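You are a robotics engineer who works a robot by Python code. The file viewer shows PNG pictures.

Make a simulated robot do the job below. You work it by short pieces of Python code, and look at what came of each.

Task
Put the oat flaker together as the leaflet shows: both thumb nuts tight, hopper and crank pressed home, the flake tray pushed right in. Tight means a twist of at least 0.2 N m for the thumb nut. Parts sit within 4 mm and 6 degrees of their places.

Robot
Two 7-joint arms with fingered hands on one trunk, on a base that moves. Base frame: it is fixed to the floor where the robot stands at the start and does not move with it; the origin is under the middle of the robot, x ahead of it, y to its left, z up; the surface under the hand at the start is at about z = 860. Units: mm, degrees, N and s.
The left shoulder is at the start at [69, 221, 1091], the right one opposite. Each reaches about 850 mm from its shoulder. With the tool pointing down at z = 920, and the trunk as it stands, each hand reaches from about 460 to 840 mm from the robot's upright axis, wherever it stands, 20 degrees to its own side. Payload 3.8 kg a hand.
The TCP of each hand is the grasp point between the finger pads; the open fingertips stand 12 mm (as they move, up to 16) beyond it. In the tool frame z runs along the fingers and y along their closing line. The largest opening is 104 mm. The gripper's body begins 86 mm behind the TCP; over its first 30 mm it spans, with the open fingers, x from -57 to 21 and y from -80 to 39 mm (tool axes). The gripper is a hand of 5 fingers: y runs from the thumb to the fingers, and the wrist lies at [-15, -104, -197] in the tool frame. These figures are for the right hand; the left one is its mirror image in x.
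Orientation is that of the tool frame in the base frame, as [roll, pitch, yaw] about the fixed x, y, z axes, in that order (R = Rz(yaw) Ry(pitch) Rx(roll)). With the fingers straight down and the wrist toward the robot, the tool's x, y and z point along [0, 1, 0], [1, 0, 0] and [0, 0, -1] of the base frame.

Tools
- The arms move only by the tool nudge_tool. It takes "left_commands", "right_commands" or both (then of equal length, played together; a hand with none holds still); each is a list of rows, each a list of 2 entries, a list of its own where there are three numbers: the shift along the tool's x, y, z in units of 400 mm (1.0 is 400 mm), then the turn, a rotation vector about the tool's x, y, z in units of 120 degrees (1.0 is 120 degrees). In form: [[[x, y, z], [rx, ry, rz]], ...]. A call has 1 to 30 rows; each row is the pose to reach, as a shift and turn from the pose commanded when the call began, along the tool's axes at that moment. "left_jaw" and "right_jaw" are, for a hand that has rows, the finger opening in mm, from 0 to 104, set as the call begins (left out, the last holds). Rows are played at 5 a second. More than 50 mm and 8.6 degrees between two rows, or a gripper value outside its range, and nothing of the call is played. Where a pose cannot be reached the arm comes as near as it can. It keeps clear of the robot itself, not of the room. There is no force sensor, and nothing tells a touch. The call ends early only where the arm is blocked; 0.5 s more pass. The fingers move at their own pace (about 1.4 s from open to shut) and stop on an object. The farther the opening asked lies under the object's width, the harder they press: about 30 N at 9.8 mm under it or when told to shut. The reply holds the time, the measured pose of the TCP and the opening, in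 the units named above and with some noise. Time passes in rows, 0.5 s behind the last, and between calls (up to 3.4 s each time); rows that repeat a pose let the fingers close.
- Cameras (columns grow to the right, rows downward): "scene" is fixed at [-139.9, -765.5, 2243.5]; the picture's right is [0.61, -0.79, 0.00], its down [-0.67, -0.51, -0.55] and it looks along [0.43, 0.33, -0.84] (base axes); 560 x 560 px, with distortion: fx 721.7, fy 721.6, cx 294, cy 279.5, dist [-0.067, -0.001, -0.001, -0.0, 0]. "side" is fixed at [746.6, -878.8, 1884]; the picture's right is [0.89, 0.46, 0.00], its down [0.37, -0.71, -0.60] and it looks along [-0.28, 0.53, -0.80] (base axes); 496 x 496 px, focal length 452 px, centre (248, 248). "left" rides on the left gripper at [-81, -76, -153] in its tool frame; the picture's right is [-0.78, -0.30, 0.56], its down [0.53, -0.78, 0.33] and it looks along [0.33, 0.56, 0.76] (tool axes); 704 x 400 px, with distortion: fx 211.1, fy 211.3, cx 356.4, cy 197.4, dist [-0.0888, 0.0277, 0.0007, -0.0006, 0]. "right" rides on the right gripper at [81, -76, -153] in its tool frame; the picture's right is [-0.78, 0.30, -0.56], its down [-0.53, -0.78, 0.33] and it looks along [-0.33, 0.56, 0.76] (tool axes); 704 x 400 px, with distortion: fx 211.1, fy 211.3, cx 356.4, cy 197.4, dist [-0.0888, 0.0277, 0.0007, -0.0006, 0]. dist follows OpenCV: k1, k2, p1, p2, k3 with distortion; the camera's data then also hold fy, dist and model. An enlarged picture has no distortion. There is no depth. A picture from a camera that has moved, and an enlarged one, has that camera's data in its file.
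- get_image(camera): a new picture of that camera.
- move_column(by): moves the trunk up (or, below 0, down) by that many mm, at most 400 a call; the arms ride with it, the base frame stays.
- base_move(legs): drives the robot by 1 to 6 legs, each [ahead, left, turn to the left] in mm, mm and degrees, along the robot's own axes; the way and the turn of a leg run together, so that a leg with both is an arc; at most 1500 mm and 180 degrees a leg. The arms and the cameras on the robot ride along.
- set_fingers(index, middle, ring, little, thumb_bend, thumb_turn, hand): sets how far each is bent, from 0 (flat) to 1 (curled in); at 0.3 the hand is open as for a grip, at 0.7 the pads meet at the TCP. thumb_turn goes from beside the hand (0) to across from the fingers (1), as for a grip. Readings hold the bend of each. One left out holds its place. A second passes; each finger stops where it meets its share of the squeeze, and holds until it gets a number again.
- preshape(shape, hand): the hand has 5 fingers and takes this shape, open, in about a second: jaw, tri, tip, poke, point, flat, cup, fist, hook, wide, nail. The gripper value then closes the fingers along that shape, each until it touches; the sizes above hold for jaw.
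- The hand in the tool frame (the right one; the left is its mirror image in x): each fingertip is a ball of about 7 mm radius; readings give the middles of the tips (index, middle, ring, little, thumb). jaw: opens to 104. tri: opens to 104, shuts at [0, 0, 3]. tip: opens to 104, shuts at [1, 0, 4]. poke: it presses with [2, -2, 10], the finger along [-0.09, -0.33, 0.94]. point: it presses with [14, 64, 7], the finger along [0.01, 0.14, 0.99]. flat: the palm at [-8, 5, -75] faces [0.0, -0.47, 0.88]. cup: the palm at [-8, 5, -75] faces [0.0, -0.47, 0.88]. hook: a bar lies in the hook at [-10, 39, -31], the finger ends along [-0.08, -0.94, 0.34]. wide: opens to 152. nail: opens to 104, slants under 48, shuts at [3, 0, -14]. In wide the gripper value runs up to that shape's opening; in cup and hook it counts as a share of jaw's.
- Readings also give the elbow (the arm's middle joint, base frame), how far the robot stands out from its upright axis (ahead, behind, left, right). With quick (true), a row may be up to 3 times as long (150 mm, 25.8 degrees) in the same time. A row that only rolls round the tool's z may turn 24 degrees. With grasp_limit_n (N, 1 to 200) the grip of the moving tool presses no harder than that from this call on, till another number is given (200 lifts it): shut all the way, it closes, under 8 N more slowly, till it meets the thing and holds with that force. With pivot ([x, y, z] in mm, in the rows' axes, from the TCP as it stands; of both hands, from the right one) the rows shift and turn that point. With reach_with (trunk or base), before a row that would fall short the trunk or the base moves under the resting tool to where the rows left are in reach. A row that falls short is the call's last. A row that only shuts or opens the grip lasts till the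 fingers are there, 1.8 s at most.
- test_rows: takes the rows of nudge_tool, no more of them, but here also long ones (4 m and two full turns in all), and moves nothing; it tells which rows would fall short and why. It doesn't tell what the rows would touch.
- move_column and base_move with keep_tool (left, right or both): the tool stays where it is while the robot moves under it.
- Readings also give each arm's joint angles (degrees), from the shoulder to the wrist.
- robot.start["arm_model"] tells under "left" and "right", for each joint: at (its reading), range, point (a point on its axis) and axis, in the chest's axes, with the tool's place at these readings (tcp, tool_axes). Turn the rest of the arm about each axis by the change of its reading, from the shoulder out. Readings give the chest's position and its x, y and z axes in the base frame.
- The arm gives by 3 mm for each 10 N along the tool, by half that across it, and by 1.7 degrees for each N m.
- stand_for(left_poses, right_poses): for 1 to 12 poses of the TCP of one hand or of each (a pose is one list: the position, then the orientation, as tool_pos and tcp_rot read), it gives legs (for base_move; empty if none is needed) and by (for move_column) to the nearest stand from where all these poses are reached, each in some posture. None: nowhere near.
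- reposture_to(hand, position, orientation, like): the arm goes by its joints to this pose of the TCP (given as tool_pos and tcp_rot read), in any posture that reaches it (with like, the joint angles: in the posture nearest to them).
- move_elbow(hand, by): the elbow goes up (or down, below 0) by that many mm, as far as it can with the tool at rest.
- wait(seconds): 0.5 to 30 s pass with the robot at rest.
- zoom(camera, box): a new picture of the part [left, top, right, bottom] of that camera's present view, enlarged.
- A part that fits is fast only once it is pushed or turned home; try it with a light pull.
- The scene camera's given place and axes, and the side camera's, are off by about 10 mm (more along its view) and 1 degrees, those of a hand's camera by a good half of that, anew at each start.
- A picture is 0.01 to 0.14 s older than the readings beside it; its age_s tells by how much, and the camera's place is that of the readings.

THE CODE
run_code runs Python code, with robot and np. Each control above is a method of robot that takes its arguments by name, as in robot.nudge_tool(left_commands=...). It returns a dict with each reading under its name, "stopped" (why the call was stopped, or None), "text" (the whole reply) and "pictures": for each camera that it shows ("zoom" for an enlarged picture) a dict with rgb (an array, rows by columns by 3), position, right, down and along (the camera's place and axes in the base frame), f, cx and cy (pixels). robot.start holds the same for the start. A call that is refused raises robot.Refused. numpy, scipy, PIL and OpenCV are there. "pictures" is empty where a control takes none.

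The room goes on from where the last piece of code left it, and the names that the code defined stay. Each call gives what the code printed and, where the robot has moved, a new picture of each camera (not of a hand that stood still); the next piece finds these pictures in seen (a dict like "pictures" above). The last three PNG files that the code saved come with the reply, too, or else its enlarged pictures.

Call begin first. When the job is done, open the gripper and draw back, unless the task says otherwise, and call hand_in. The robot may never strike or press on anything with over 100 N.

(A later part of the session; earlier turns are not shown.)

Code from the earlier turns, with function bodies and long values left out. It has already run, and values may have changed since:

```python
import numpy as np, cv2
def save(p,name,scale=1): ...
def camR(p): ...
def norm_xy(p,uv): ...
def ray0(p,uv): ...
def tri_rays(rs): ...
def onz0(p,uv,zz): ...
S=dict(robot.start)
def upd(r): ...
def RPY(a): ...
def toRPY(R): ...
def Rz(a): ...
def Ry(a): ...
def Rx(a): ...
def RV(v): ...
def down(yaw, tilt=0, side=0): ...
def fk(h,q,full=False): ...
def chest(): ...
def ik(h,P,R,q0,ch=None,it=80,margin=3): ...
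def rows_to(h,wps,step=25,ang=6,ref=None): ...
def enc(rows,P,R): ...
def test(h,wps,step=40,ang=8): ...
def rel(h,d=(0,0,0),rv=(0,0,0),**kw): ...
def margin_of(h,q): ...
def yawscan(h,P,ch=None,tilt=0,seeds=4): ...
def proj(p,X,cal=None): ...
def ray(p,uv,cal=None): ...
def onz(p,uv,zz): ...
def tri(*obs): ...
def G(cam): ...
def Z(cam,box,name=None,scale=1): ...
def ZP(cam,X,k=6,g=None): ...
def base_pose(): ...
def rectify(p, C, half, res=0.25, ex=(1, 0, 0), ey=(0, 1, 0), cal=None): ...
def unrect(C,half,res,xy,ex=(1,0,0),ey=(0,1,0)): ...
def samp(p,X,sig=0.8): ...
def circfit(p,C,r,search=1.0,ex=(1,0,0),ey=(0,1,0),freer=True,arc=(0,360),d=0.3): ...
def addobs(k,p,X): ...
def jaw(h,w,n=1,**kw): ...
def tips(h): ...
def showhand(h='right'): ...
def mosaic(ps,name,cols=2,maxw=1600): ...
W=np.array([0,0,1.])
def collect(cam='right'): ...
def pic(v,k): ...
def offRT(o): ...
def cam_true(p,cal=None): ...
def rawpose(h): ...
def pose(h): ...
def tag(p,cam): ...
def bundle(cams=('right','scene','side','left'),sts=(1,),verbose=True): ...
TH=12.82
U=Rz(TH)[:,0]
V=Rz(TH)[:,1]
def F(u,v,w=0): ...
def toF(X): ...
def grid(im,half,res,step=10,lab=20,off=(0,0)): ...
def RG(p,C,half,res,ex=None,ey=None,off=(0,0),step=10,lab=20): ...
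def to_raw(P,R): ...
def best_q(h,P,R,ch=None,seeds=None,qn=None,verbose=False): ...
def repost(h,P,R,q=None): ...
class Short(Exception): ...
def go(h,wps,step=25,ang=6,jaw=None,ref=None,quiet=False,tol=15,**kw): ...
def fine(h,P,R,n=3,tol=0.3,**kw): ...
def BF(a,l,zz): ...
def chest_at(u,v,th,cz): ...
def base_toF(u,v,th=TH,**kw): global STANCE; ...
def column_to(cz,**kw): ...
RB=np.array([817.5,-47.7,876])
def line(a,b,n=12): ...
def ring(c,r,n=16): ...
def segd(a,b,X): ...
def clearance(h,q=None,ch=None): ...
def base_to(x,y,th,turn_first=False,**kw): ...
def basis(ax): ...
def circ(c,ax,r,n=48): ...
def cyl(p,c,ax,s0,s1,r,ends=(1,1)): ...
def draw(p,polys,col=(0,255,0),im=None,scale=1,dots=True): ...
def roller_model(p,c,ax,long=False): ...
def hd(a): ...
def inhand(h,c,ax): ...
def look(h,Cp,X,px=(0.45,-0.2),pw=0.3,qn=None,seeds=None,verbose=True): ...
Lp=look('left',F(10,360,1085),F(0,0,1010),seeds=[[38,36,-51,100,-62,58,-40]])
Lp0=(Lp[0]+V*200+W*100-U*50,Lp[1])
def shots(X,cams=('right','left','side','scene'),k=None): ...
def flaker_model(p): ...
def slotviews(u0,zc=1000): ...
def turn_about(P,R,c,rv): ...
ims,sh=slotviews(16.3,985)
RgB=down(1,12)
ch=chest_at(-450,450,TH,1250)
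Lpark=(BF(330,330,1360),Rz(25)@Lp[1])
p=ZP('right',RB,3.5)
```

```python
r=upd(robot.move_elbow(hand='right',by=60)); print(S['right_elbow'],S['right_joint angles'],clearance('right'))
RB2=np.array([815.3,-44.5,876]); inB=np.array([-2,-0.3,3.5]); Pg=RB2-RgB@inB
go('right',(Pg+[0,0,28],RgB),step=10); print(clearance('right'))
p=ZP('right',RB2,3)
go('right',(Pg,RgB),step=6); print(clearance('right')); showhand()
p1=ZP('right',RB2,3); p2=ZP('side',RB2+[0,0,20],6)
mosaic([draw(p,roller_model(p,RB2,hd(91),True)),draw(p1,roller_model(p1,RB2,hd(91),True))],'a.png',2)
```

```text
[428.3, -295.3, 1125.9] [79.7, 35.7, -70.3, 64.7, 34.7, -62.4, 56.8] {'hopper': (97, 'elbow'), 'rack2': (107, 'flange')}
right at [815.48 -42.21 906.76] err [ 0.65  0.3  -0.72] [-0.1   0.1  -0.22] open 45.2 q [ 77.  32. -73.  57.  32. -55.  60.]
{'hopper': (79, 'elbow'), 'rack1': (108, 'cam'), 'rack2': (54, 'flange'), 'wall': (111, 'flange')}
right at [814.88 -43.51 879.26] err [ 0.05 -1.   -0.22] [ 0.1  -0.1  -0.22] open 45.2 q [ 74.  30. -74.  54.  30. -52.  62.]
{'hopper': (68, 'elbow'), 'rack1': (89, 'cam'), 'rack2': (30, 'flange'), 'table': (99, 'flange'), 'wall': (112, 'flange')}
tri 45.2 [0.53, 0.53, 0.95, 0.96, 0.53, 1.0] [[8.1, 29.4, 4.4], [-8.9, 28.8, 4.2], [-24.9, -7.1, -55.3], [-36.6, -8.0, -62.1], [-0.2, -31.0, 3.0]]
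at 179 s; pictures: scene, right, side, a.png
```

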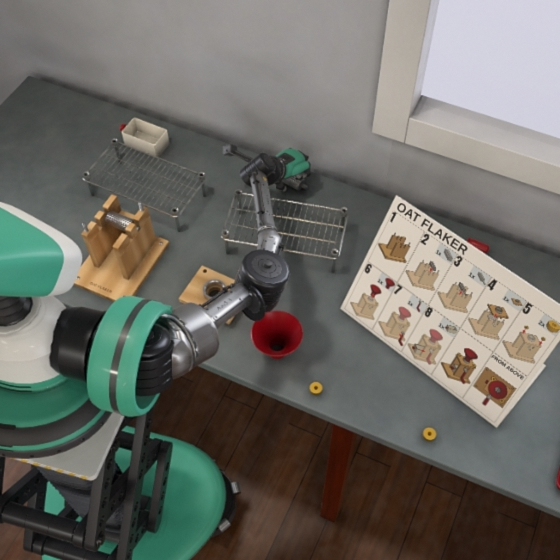

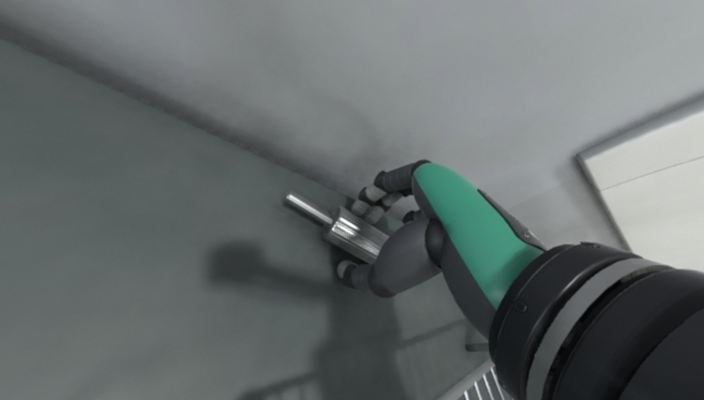

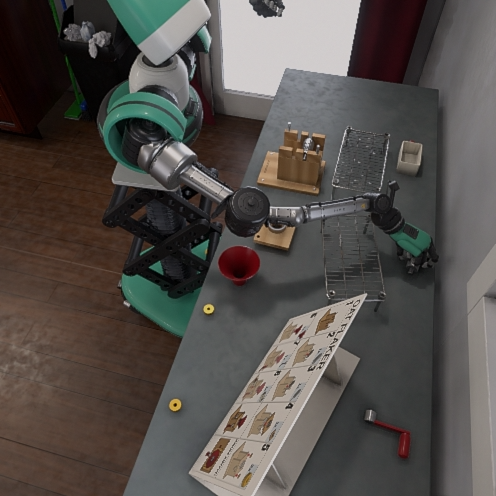

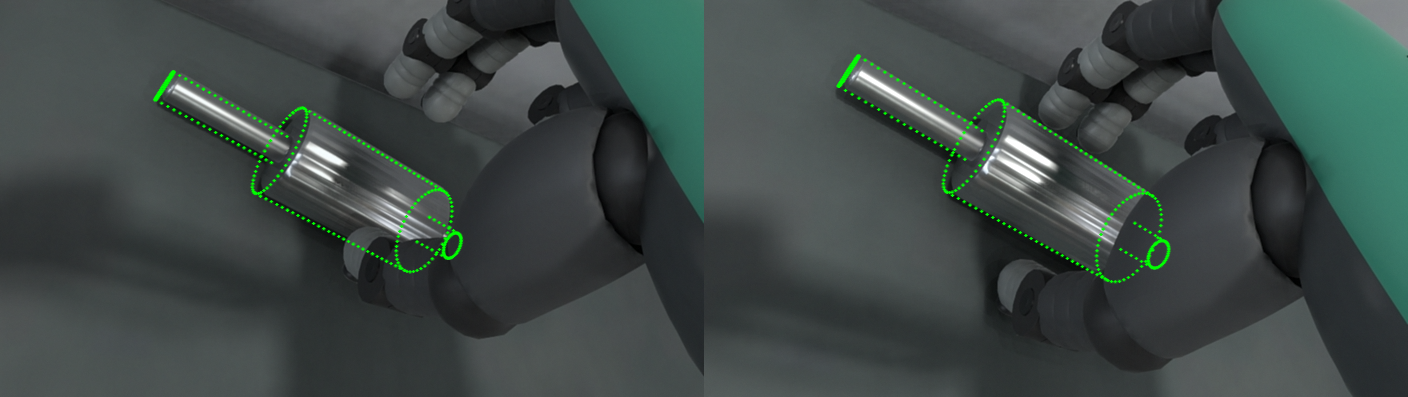

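```python
jaw('right',0,grasp_limit_n=18); showhand()
rel('right',(-3,0,25),step=6); showhand()
P,R=pose('right')
go('right',[(P+[-30,0,130],R),(F(160,-280,1150),down(TH+10,10))],step=20); print(clearance('right'))
column_to(1270)
for (bu,bv,bt) in [(-500,400,0),(-500,450,-15)]:
    ch=chest_at(bu,bv,TH+bt,1270)
    for yaw in [-70,-55,-40,110,125,140]:
        o=best_q('right',F(-60,290,880),down(TH+yaw),ch,seeds=[[22,50,-34,111,71,-63,-33],[40,45,-45,110,0,-80,100]]); print(bt,yaw,round(o[0],1),np.round(o[1]),round(o[2],1),np.round(toF(o[3])),clearance('right',o[1],ch))
```

```text
tri 26.6 [0.6, 0.6, 0.98, 0.99, 0.59, 1.0] [[7.8, 20.0, 3.8], [-8.8, 20.3, 3.9], [-25.2, -6.7, -59.6], [-36.0, -6.9, -67.0], [-0.4, -21.2, 2.9]]
right at [811.88 -44.1  903.76] err [-0.1  -0.79 -0.4 ] [-0.   0.1  0. ] open 25.2 q [ 76.  32. -72.  59.  31. -56.  61.]
tri 25.2 [0.6, 0.6, 1.0, 1.0, 0.59, 1.0] [[7.8, 20.0, 3.8], [-8.8, 20.3, 3.9], [-25.4, -4.5, -66.3], [-36.7, -6.5, -69.8], [-0.4, -21.2, 2.9]]
right at [ 618.43 -113.6  1148.66] err [ 0.33 -0.17 -1.34] [-0.03 -0.45  0.16] open 25.4 q [ 88.  69. -56. 115.  66. -80.  42.]
{}
chest [2.4, -76.4, 1273.5] 2.0 R [ 619.63 -113.61 1230.46] L [ 201.43  367.76 1329.36]
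0 -70 4.8 [  86.   21. -114.   97.   61.  -97.  152.] 0.0 [-196.   98. 1221.] {'table': (115, 'flange')}
0 -55 4.2 [  76.   29. -103.  103.   44. -100.  136.] 0.3 [-218.   65. 1182.] {'table': (115, 'flange')}
0 -40 2.7 [  7.   1. -29. 109. -32. -97.  61.] 0.0 [-426.  189.  979.] {'table': (63, 'elbow')}
0 110 1.5 [ 40.  33. -45.  84.  83. -85. -78.] 0.0 [-302.   38. 1077.] {'flaker': (81, 'fore'), 'table': (115, 'flange')}
0 125 1.8 [ 48.  31. -53.  77.  89. -91. -91.] 0.0 [-276.   48. 1096.] {'flaker': (82, 'fore'), 'rack1': (119, 'wrist'), 'table': (115, 'flange')}
0 140 2.4 [  59.   30.  -69.   71.   98.  -92. -104.] 0.0 [-246.   57. 1129.] {'flaker': (90, 'fore'), 'rack1': (114, 'wrist'), 'table': (115, 'flange')}
-15 -70 5.8 [  23.   -6.  -38.   89.  -31. -107.   83.] 0.0 [-404.  247. 1005.] {'table': (86, 'elbow')}
-15 -55 3.5 [  20.   -2.  -39.   96.  -27. -100.   71.] 0.0 [-423.  228.  996.] {'table': (77, 'elbow')}
-15 -40 2.2 [ 20.   6. -42. 101. -17. -94.  63.] 0.0 [-431.  189.  996.] {'table': (74, 'elbow')}
-15 110 2.3 [ 52.  18. -54.  65.  84. -90. -90.] 0.0 [-329.  106. 1097.] {'flaker': (106, 'fore'), 'table': (115, 'flange')}
-15 125 2.9 [  63.   16.  -69.   56.   95.  -92. -105.] 0.0 [-300.  114. 1132.] {'flaker': (107, 'cam'), 'table': (115, 'flange')}
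-15 140 3.9 [  71.   11.  -85.   48.  106.  -94. -120.] 0.0 [-276.  135. 1163.] {'flaker': (101, 'cam'), 'rack1': (116, 'wrist'), 'table': (115, 'flange')}
at 188 s; pictures: scene, right, left, side
```

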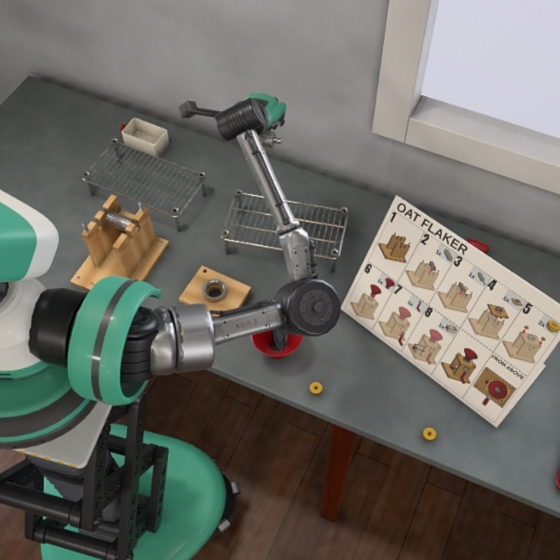

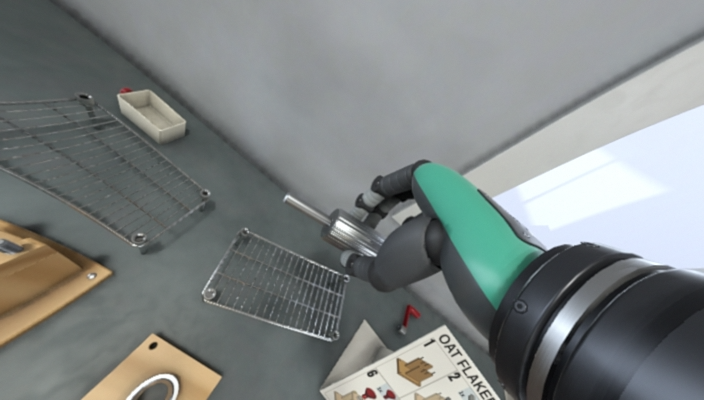

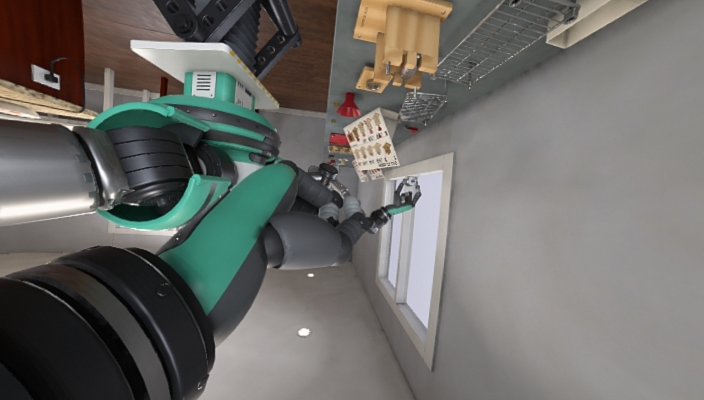

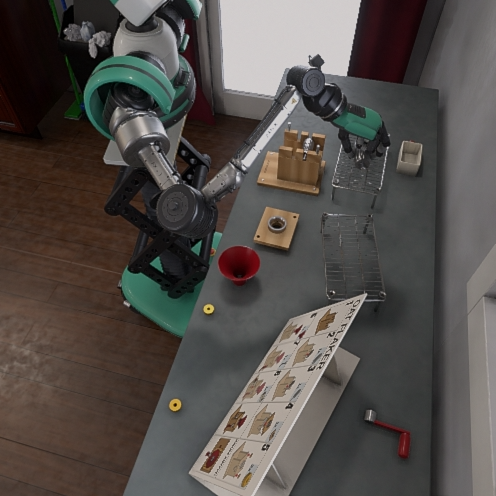

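```python
base_toF(-500,-100,TH)
base_toF(-500,400,TH)
print(toF(pose('right')[0]))
SD=F(-40,290,876)
wps=[(SD+W*220,down(TH+60)),(SD+W*150,down(TH+140))]
print(test('right',wps+[(SD+W*3,down(TH+140))]))
go('right',wps,step=20); print(clearance('right')); showhand()
c,ax=inhand('right',inB,(1,0,0))
sh=shots(c,('right','side','scene'))
mosaic([draw(p,roller_model(p,c,ax,True)) for p in sh.values() if p is not None],'a.png',3)
```

```text
base [-70.3 -85.   12.8] [583.0, 338.0, 585.0, 538.0] R [512.2, -237.7, 1232.1] L [185.4, 308.2, 1330.8]
base [-176.5  395.2   12.4] [584.0, 339.0, 583.0, 539.0] R [406.1, 243.1, 1231.2] L [79.8, 789.9, 1330.2]
[  35.03  115.56 1231.06]
every row is in reach
right fingertips at the last pose, as now bent (base frame): [[271.0, 400.0, 875.0], [279.0, 416.0, 875.0], [308.0, 419.0, 945.0], [315.0, 429.0, 949.0], [312.0, 389.0, 876.0]]
right at [ 295.9   401.06 1026.56] err [-0.71  3.09  0.56] [ 0.22 -0.   -0.04] open 24.7 q [  68.   28.  -60.   74.  102. -106.  -93.]
{}
tri 24.7 [0.6, 0.6, 1.0, 1.0, 0.6, 1.0] [[9.7, 21.1, 4.2], [-8.7, 20.0, 3.5], [-25.4, -4.5, -66.3], [-36.7, -6.5, -69.8], [-0.8, -21.1, 2.2]]
mosaic scale 0.7575757575757576
at 199 s; pictures: scene, right, left, side, a.png
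```

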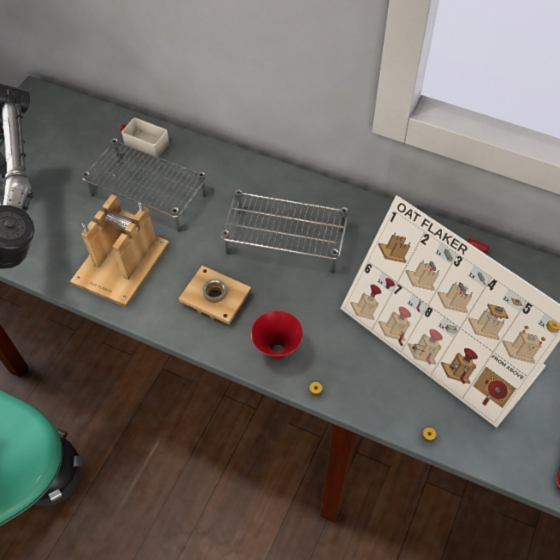

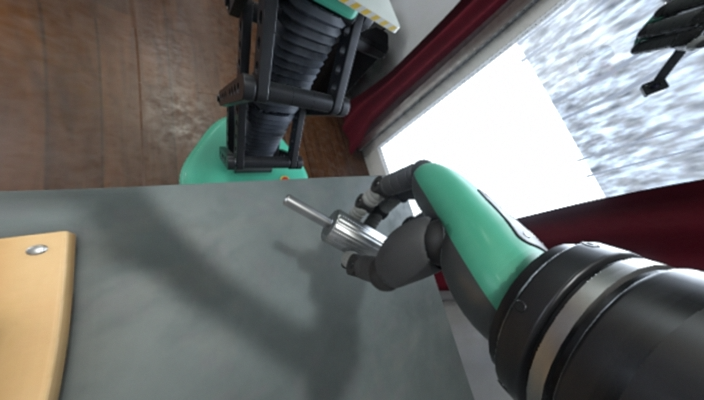

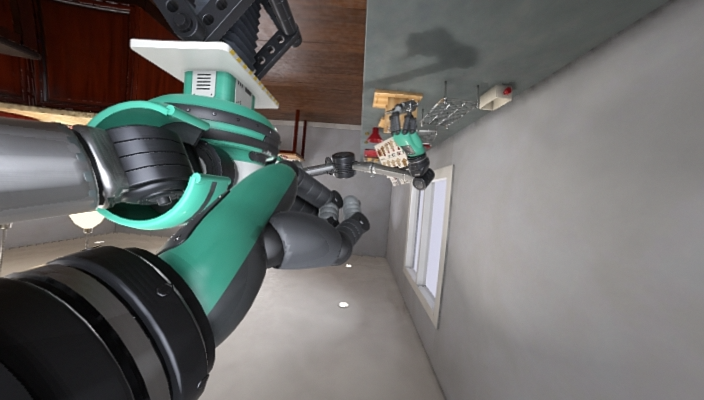

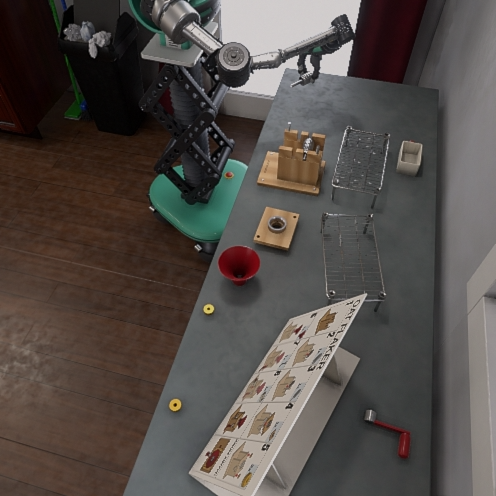

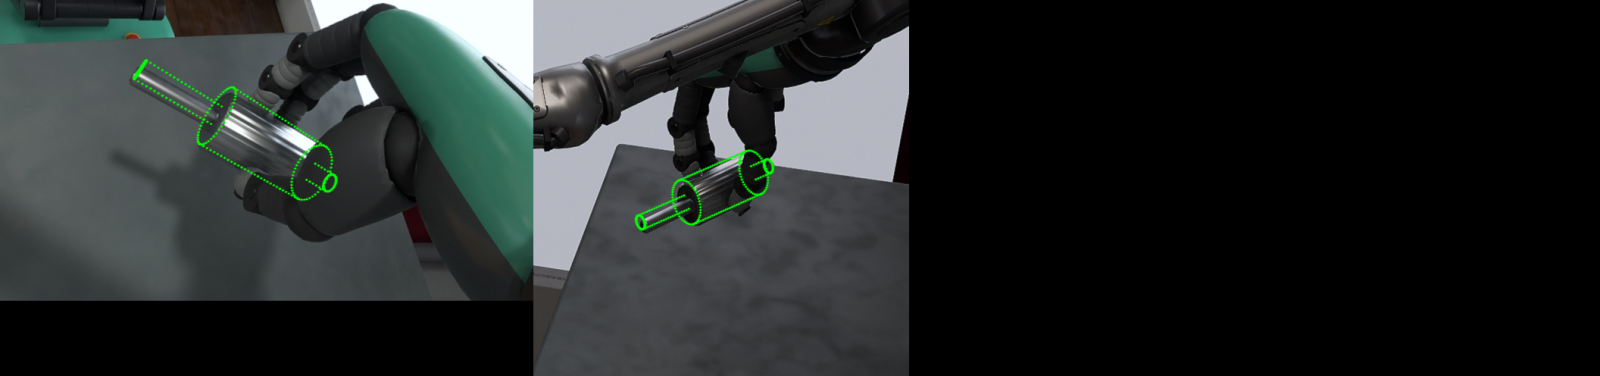

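```python
SD=F(-25,290,876); Rs=down(TH+140); Ps=SD-Rs@inB
go('right',(Ps+W*20,Rs),step=20); print(clearance('right'))
go('right',(Ps-W*0.7,Rs),step=4); showhand()
jaw('right',0,n=2,grasp_limit_n=4); showhand()
jaw('right',40,n=3); showhand()
p=ZP('right',SD,3); upd(robot.wait(seconds=2)); p1=ZP('right',SD,3)
mosaic([draw(x,roller_model(x,SD,Rs[:,0],True)) for x in (p,p1)],'a.png',2)
```

```text
right at [311.49 398.03 899.76] err [ 1.43 -1.63  0.26] [-0.27  0.14 -0.14] open 24.6 q [  61.   22.  -65.   59.   95.  -97. -108.]
{'flaker': (100, 'fore'), 'rack1': (112, 'flange')}
right at [308.79 398.64 879.66] err [-1.26 -1.03  0.86] [-0.22  0.   -0.24] open 24.6 q [  60.   21.  -66.   56.   94.  -96. -110.]
tri 24.6 [0.6, 0.6, 1.0, 1.0, 0.6, 1.0] [[9.7, 21.1, 4.2], [-8.7, 20.0, 3.5], [-25.4, -4.5, -66.3], [-36.7, -6.5, -69.8], [0.2, -20.5, 3.6]]
tri 27.6 [0.6, 0.6, 1.0, 1.0, 0.58, 1.0] [[9.7, 21.1, 4.2], [-8.3, 21.2, 3.5], [-25.4, -4.5, -66.3], [-36.7, -6.5, -69.8], [-0.2, -22.5, 3.5]]
tri 38.9 [0.54, 0.55, 0.95, 0.96, 0.55, 1.0] [[9.1, 26.3, 4.2], [-9.1, 26.7, 3.7], [-24.7, -6.4, -55.3], [-36.5, -8.4, -62.0], [-0.3, -27.7, 3.5]]
at 208 s; pictures: scene, right, side, a.png
```

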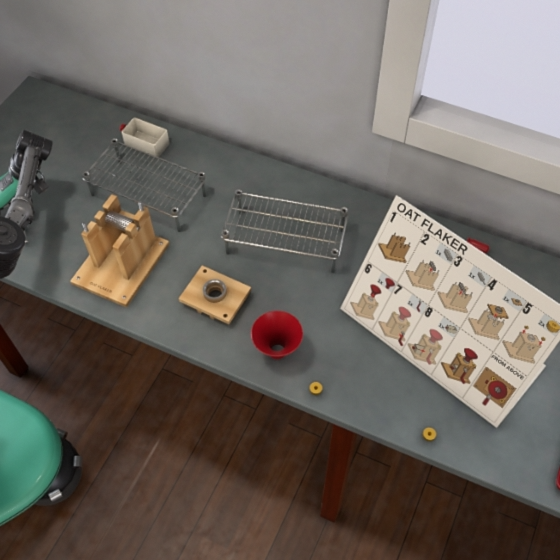

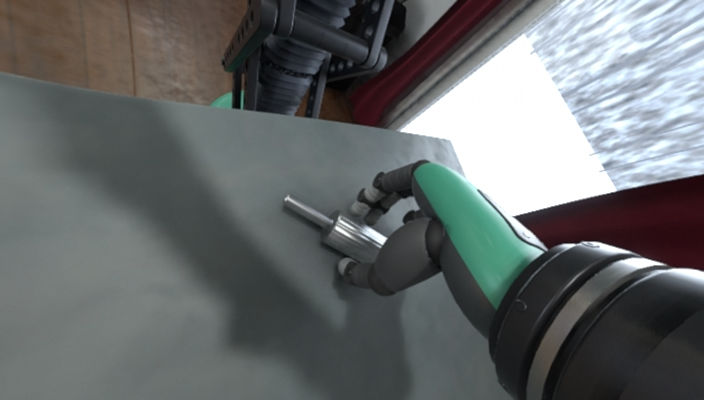

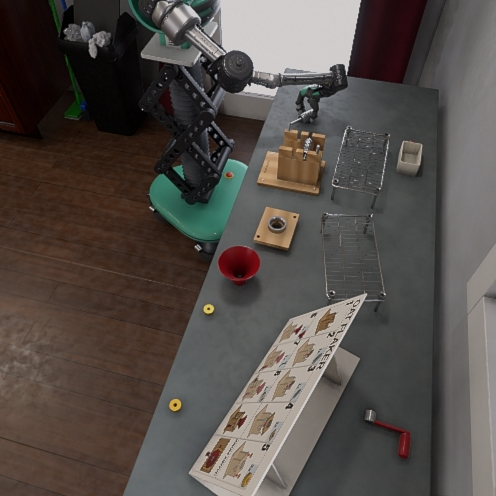

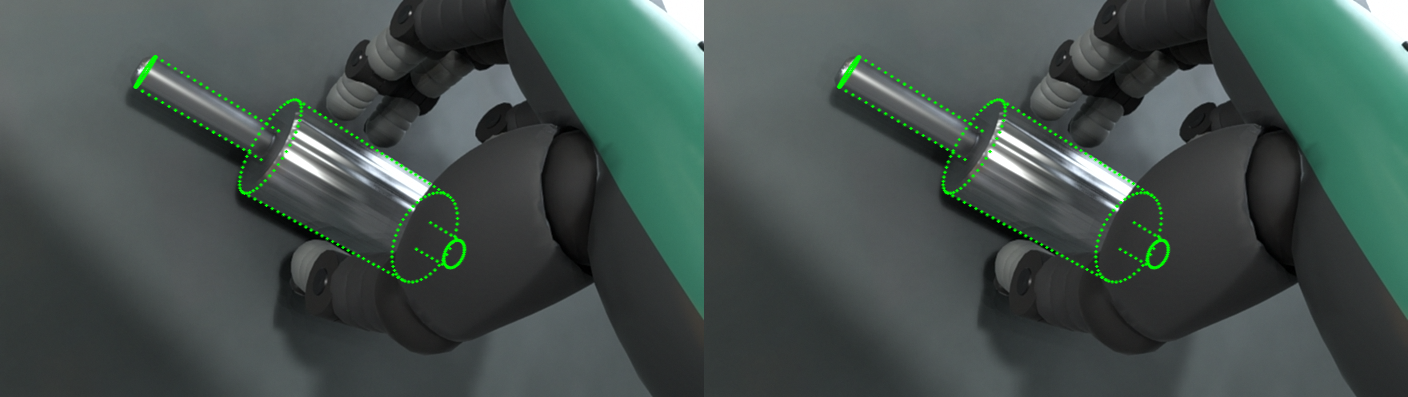

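```python
jaw('right',48)
rel('right',W*60,step=10)
Rg=down(TH-40,10); inB=np.array([0,-0.3,3.5]); SD2=SD+Rs[:,0]*0.5; Pg=SD2-Rg@inB
wps=[(SD+W*150,down(TH+120)),(SD+W*150+U*30,down(TH+40,5)),(Pg+W*100,Rg)]
print(test('right',wps+[(Pg,Rg)]))
go('right',wps); print(clearance('right'),S['right_elbow'])
p=ZP('right',SD,3.5)
mosaic([draw(p,roller_model(p,SD2,Rs[:,0],True)),RG(p,SD2,80,0.3,Rg[:,1]*[1,1,0]/np.linalg.norm(Rg[:2,1]),Rg[:,0])],'a.png',2)
```

```text
right at [308.29 398.64 938.06] err [ 0.3 -1.5 -1.5] [-0.09 -0.18  0.1 ] open 46.7 q [  64.   25.  -64.   64.   97. -100. -104.]
every row is in reach
right fingertips at the last pose, as now bent (base frame): [[340.0, 395.0, 881.0], [333.0, 378.0, 881.0], [282.0, 385.0, 932.0], [275.0, 377.0, 938.0], [281.0, 415.0, 871.0]]
right at [311.8  401.33 978.16] err [ 1.07  0.33 -1.34] [0.31 0.18 0.36] open 46.7 q [  46.   25.  -62.  111.    3. -114.   91.]
{} [113.3, 133.8, 1085.1]
at 218 s; pictures: scene, right, side, a.png
```

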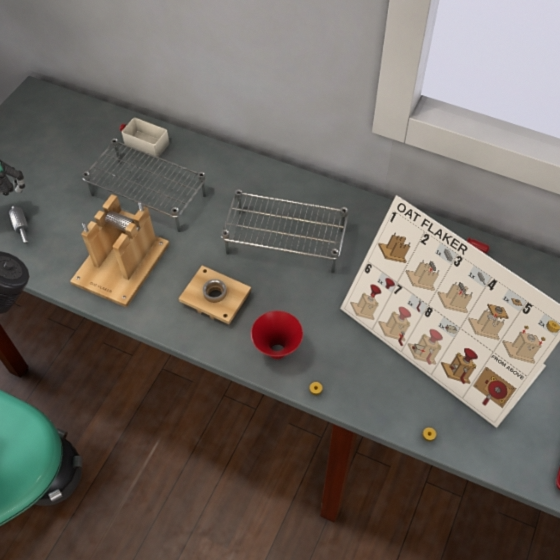

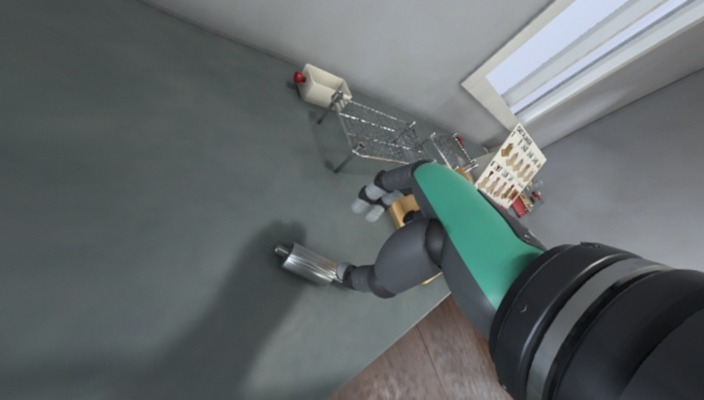

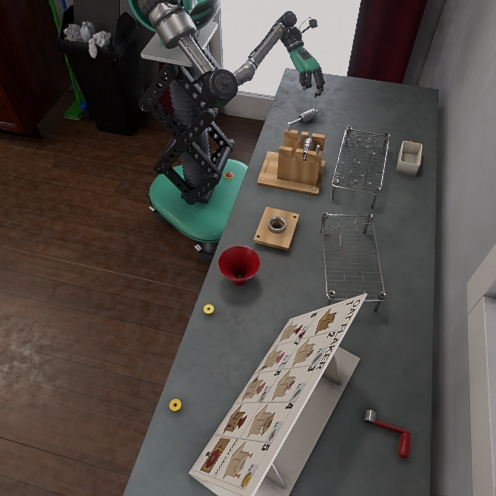

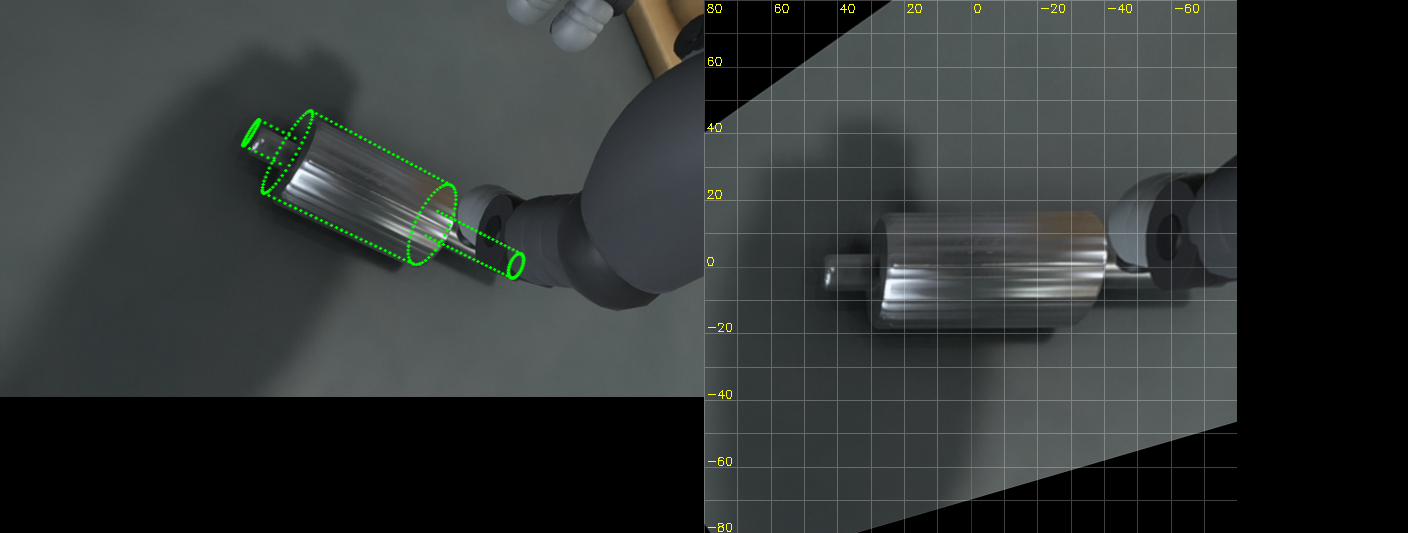

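```python
SD3=SD2-Rg[:,0]*1.7-hd(TH-40)*1.5; inB=np.array([0.7,-0.3,3.5]); Pg=SD3-Rg@inB
go('right',(Pg+W*28,Rg),step=12,jaw=45); print(clearance('right'))
go('right',(Pg,Rg),step=6); print(clearance('right')); 
p=ZP('right',SD3,3)
save(draw(p,roller_model(p,SD3,Rs[:,0],True)),'a.png')
```

```text
right at [306.69 398.84 908.86] err [-1.61 -0.71  1.36] [-0.13 -0.04 -0.04] open 44.8 q [  41.   25.  -67.  105.   -2. -107.   96.]
{}
right at [308.8  401.04 879.36] err [ 0.5   1.48 -0.14] [-0.22  0.   -0.04] open 44.8 q [  39.   24.  -68.  101.   -3. -103.   98.]
{'table': (102, 'flange')}
at 221 s; pictures: scene, right, side, a.png
```

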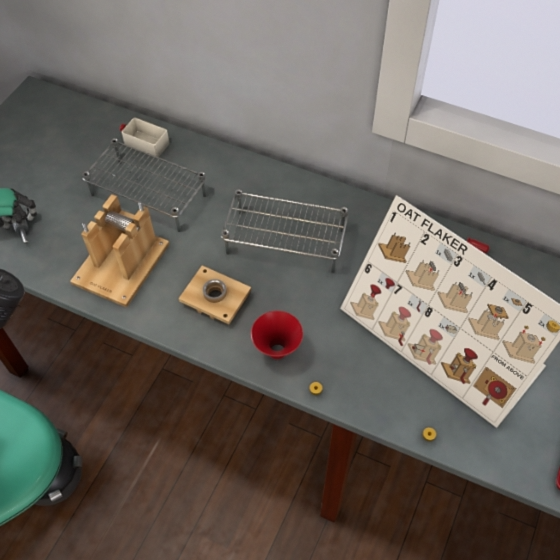

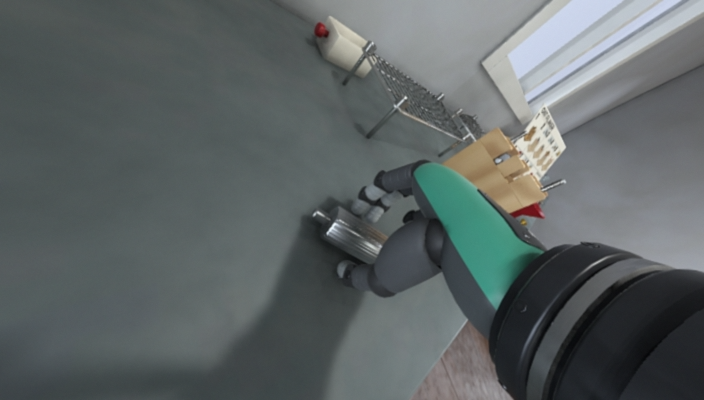

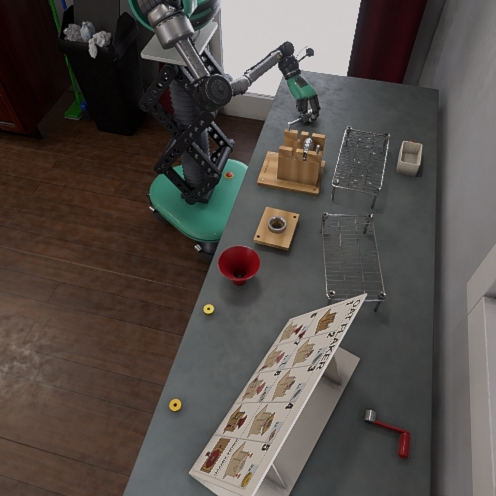

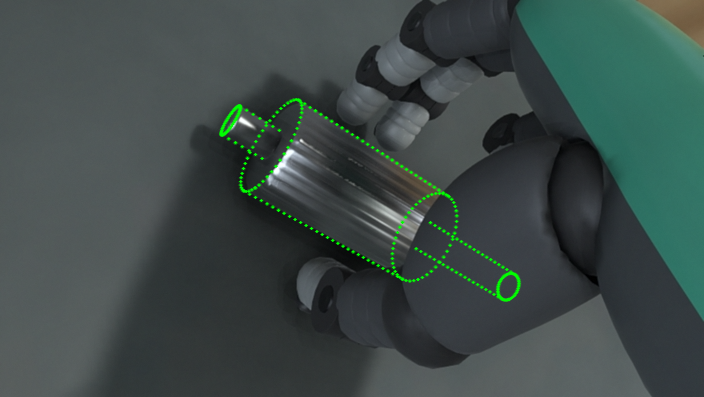

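```python
jaw('right',0,grasp_limit_n=20); showhand()
rel('right',W*25,step=6); 
P,R=pose('right')
go('right',[(P+W*120,down(TH-20,15)),(BF(490,-200,1150),down(TH,35))],step=20); showhand(); print(clearance('right'))
column_to(1304)
base_toF(-545,192,TH)
Rp=down(TH,35)
print(test('right',[(F(-16.3,0,1060)-Rp@inB,Rp),(F(-16.3,0,975)-Rp@inB,Rp)]))
go('right',(F(-16.3,0,1070)-Rp@inB,Rp),step=20); print(clearance('right'))
Lp=look('left',F(-10,360,1085),F(0,0,1010),seeds=[[38,36,-51,100,-62,58,-40]])
print(S['left_joint angles'],test('left',[Lp[:2]]))
```

```text
tri 25.3 [0.61, 0.61, 0.98, 1.0, 0.58, 1.0] [[8.5, 18.9, 4.0], [-8.6, 20.3, 4.3], [-24.7, -7.7, -59.7], [-35.3, -7.5, -66.1], [-0.5, -21.9, 2.7]]
right at [308.59 399.44 904.36] err [-0.5 -1.4 -0.3] [0. 0. 0.] open 23.0 q [  41.   25.  -67.  104.   -1. -106.   97.]
right at [ 348.    305.36 1149.26] err [ 0.48 -1.19 -0.6 ] [0.19 0.04 0.16] open 23.4 q [ 48.  74. -50. 140.  15. -66.  73.]
tri 23.4 [0.61, 0.61, 1.0, 1.0, 0.59, 1.0] [[8.4, 17.9, 3.9], [-9.1, 19.0, 4.2], [-24.9, -4.0, -64.9], [-36.7, -5.4, -70.5], [-0.4, -22.3, 2.7]]
{}
chest [-196.2, 393.6, 1305.1] 1.1 R [ 349.    306.45 1181.46] L [  83.91  794.4  1359.96]
base [-172.8  187.5   13.2] [519.0, 356.0, 583.0, 548.0] R [346.3, 97.9, 1182.1] L [77.2, 584.7, 1361.6]
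every row is in reach
right fingertips at the last pose, as now bent (base frame): [[396.0, 133.0, 985.0], [401.0, 116.0, 985.0], [347.0, 87.0, 1029.0], [346.0, 75.0, 1032.0], [365.0, 117.0, 963.0]]
right at [ 383.42  122.88 1072.86] err [ 0.92  3.49 -0.18] [0.05 0.22 0.06] open 23.8 q [ 18.  51. -35. 126.  -6. -57.  63.]
{}
cost 0.9 [ 38.  40. -45.  95. -55.  62. -42.] TCP F [ -84.  187. 1119.] toolz [ 0.23 -0.92  0.32] tooly [-0.5  -0.39 -0.77] px [ 0.44 -0.21] {}
[63.8, 118.7, -58.9, 112.2, 2.0, 78.3, -47.9] every row is in reach
left fingertips at the last pose, as now bent (base frame): [[256.0, 339.0, 1102.0], [245.0, 337.0, 1112.0], [232.0, 338.0, 1120.0], [220.0, 339.0, 1125.0], [275.0, 297.0, 1088.0]]
at 232 s; pictures: scene, right, left, side
```

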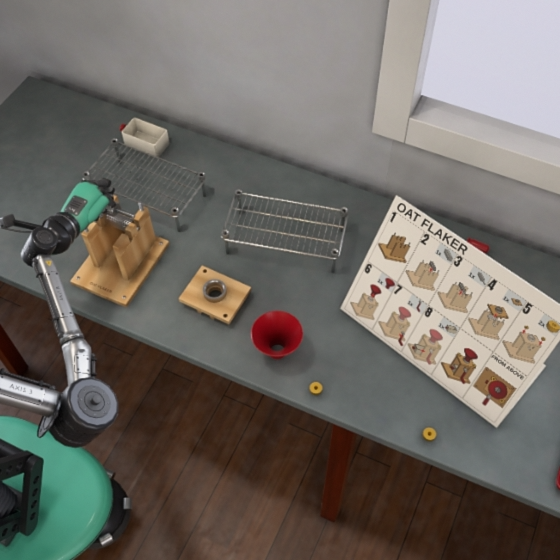

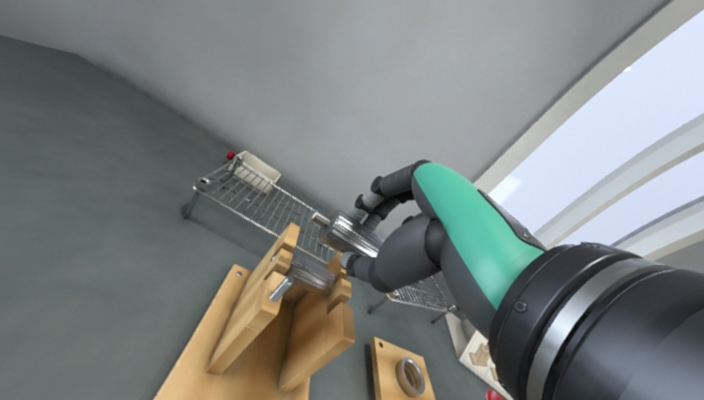

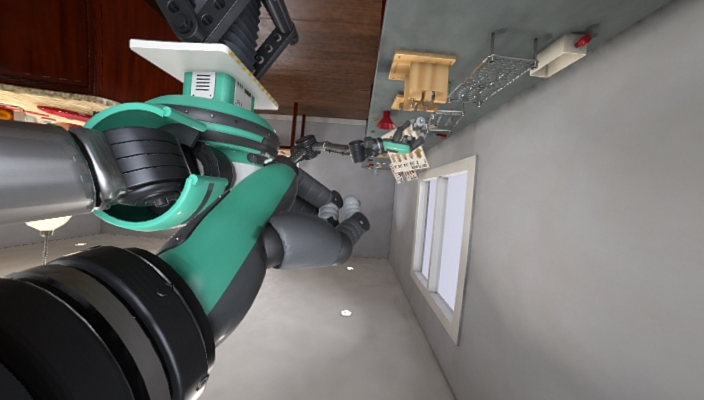

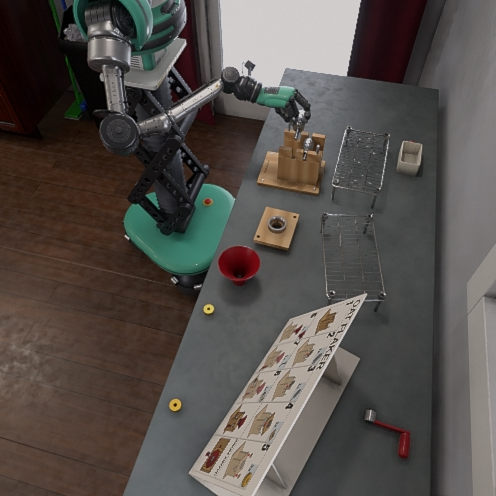

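```python
go('left',(Lp[0]+V*10,Lp[1]))
go('right',(F(-16.3,0,1020)-Rp@inB,Rp),step=10); print(clearance('right'))
ims,sh=slotviews(-16.3)
c,ax=inhand('right',inB,(1,0,0)); print(toF(c),toF(c+ax*47),toF(c-ax*47))
ims+= [RG(sh['side'],F(-16.3,-75,1010),35,0.14,W,U,off=(1010,-16.3),step=5,lab=10),RG(sh['scene'],F(-16.3,-75,1010),35,0.14,W,U,off=(1010,-16.3),step=5,lab=10),RG(ZP('left',F(-40,0,1020),3),F(-50,0,1020),90,0.36,W,U,off=(1020,-50))]
p=sh['right']; mosaic(ims,'a.png',3); save(draw(p,flaker_model(p),(255,255,0),draw(p,roller_model(p,c,-ax,True),scale=1.5),scale=1.5),'b.png')
```

```text
left at [ 275.98  297.7  1117.76] err [ 1.19  0.54 -1.32] [-0.15 -0.04  0.1 ] open 0.0 q [ 56.  50. -71.  95. -33.  54. -55.]
right at [ 382.51  119.08 1022.46] err [ 0.01 -0.31 -0.58] [-0.22  0.05 -0.04] open 23.7 q [ 13.  49. -36. 121. -15. -51.  66.]
{'flaker': (90, 'flange')}
[ -16.36   -0.31 1019.42] [ -16.33   46.69 1019.25] [ -16.39  -47.31 1019.58]
at 238 s; pictures: scene, right, left, side, a.png, b.png
```

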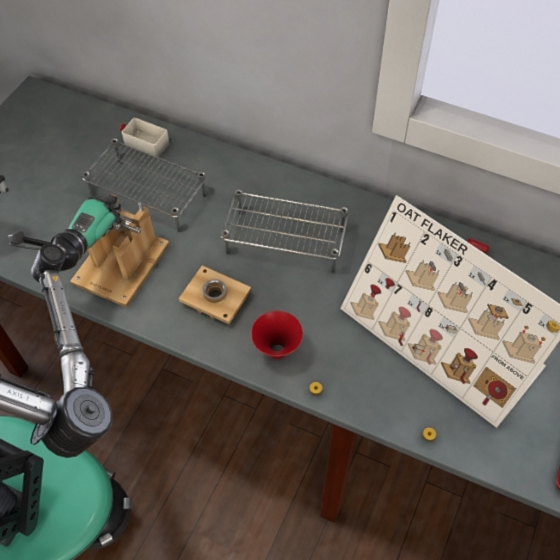

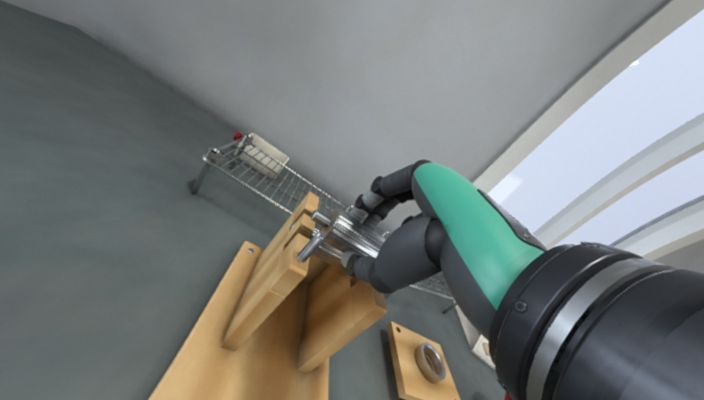

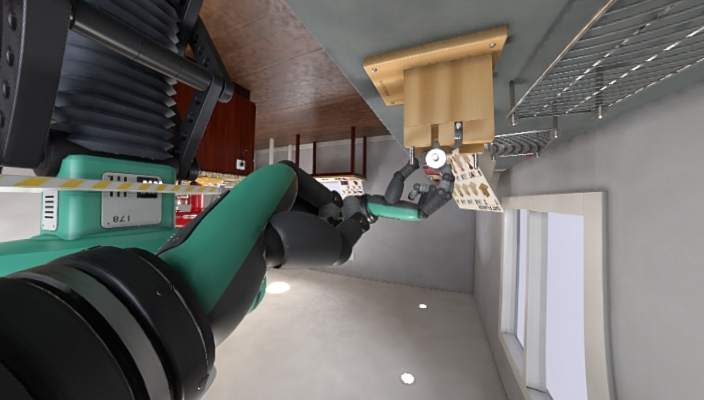

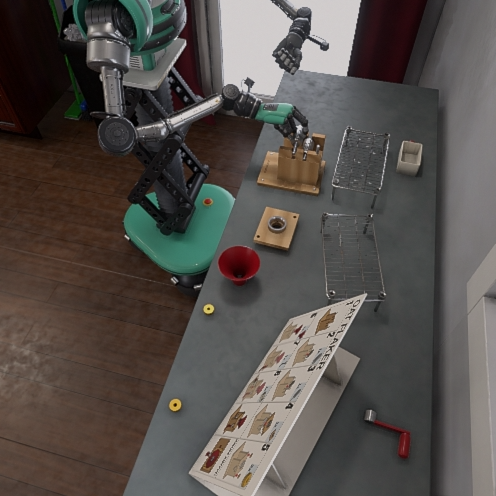

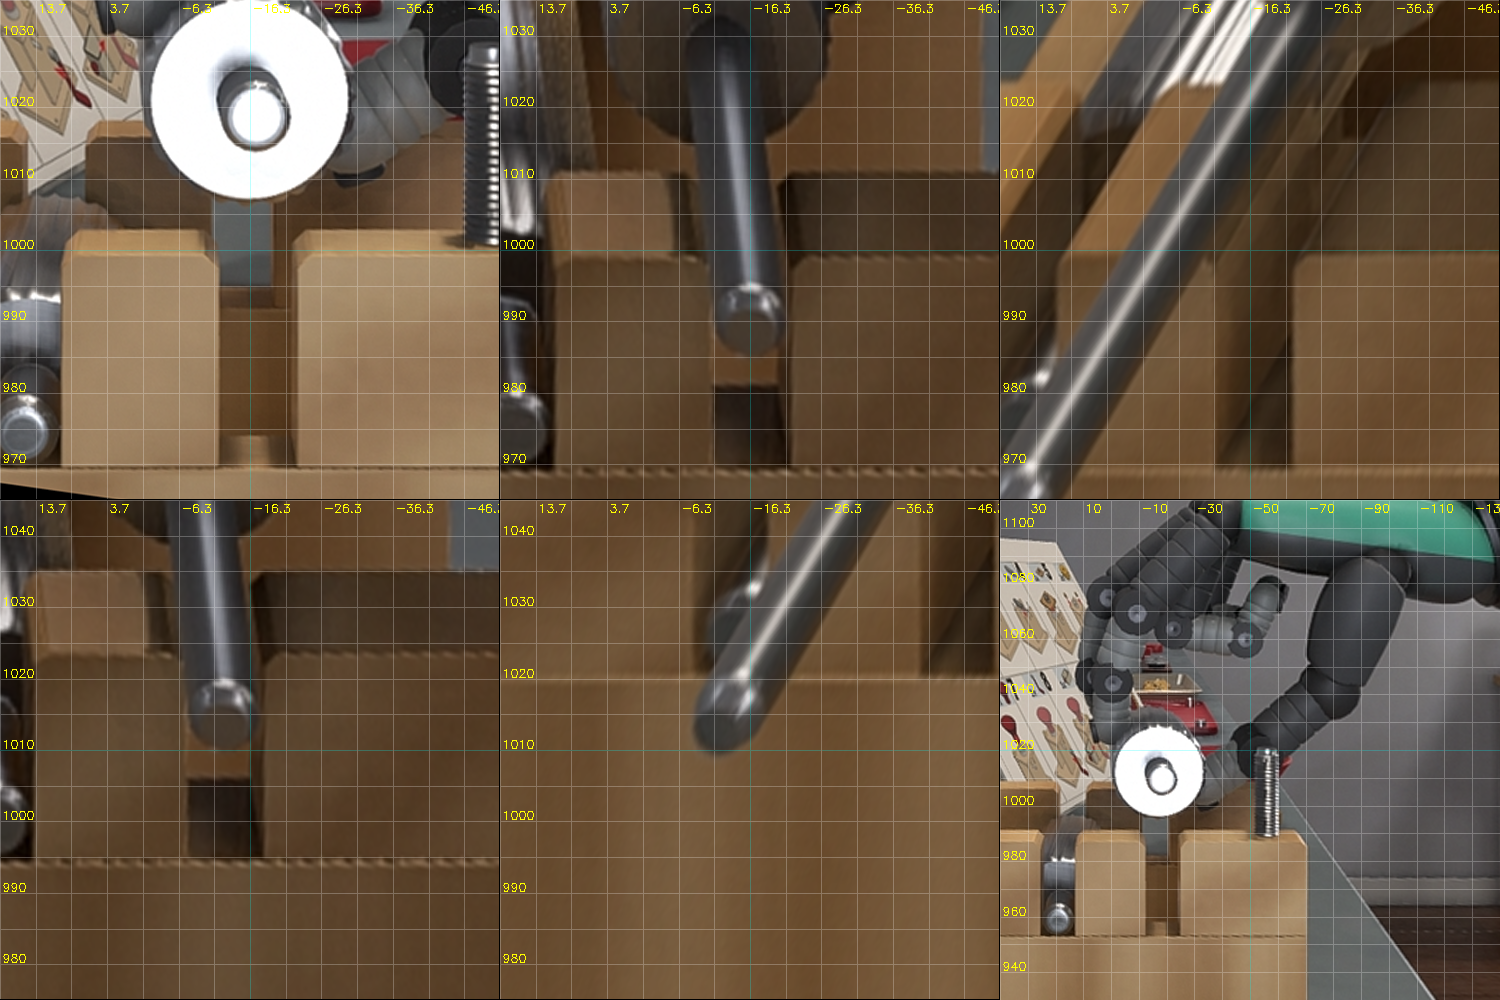

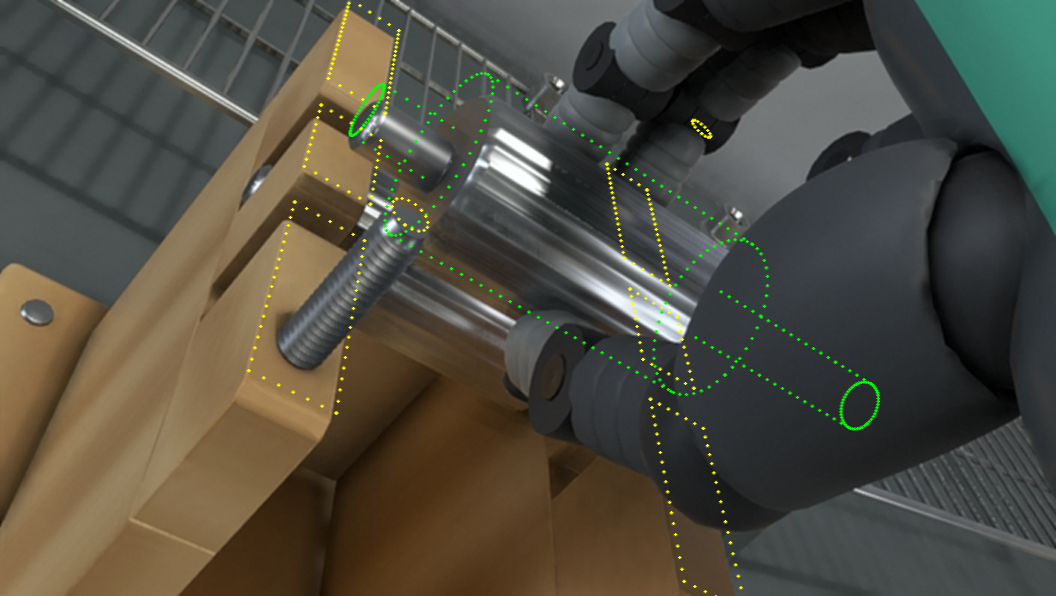

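```python
def align(a,b):
    a=np.array(a,float)/np.linalg.norm(a); b=np.array(b,float)/np.linalg.norm(b); v=np.cross(a,b); s=np.linalg.norm(v)
    return RV(v/s*np.degrees(np.arcsin(min(s,1)))) if s>1e-9 else np.eye(3)
P,R=pose('right'); c=F(-14.7,-0.4,1017.0); a=V-U*3.7/122+W*3.8/122; a/=np.linalg.norm(a)
inB=R.T@(c-P); axB=R.T@a; print(inB,axB)
R1=align(a,V)@R
go('right',(F(-16.3,0,1018)-R1@inB,R1),step=4,ang=1)
go('right',(F(-16.3,0,1005)-R1@inB,R1),step=4,ang=1)
c,ax=inhand('right',inB,axB); print(toF(c),toF(c+ax*47),toF(c-ax*75))
ims,sh=slotviews(-16.3)
ims+= [RG(sh['side'],F(-16.3,-75,1000),35,0.14,W,U,off=(1000,-16.3),step=5,lab=10),RG(sh['scene'],F(-16.3,-75,1000),35,0.14,W,U,off=(1000,-16.3),step=5,lab=10),cv2.resize(sh['right']['rgb'][:,100:497],(500,500))]
mosaic(ims,'a.png',3); showhand()
```

```text
[ 0.62 -0.32  6.43] [ 1.   -0.01 -0.05]
right at [ 383.01  118.58 1022.96] err [ 2.22 -0.8  -0.51] [ 0.11 -0.15  0.14] open 23.7 q [ 13.  48. -36. 122. -17. -55.  66.]
right at [ 379.61  119.49 1011.56] err [-1.18  0.11  1.09] [ 0.31 -0.11 -0.26] open 22.8 q [ 13.  48. -38. 120. -19. -54.  68.]
[ -17.4     0.38 1006.1 ] [ -17.19   47.37 1006.33] [ -17.74  -74.62 1005.73]
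tri 22.8 [0.6, 0.61, 1.0, 1.0, 0.58, 1.0] [[9.1, 18.6, 4.4], [-9.1, 19.0, 4.2], [-24.9, -4.0, -64.9], [-36.7, -5.4, -70.5], [0.5, -20.6, 1.5]]
at 240 s; pictures: scene, right, side, a.png
```

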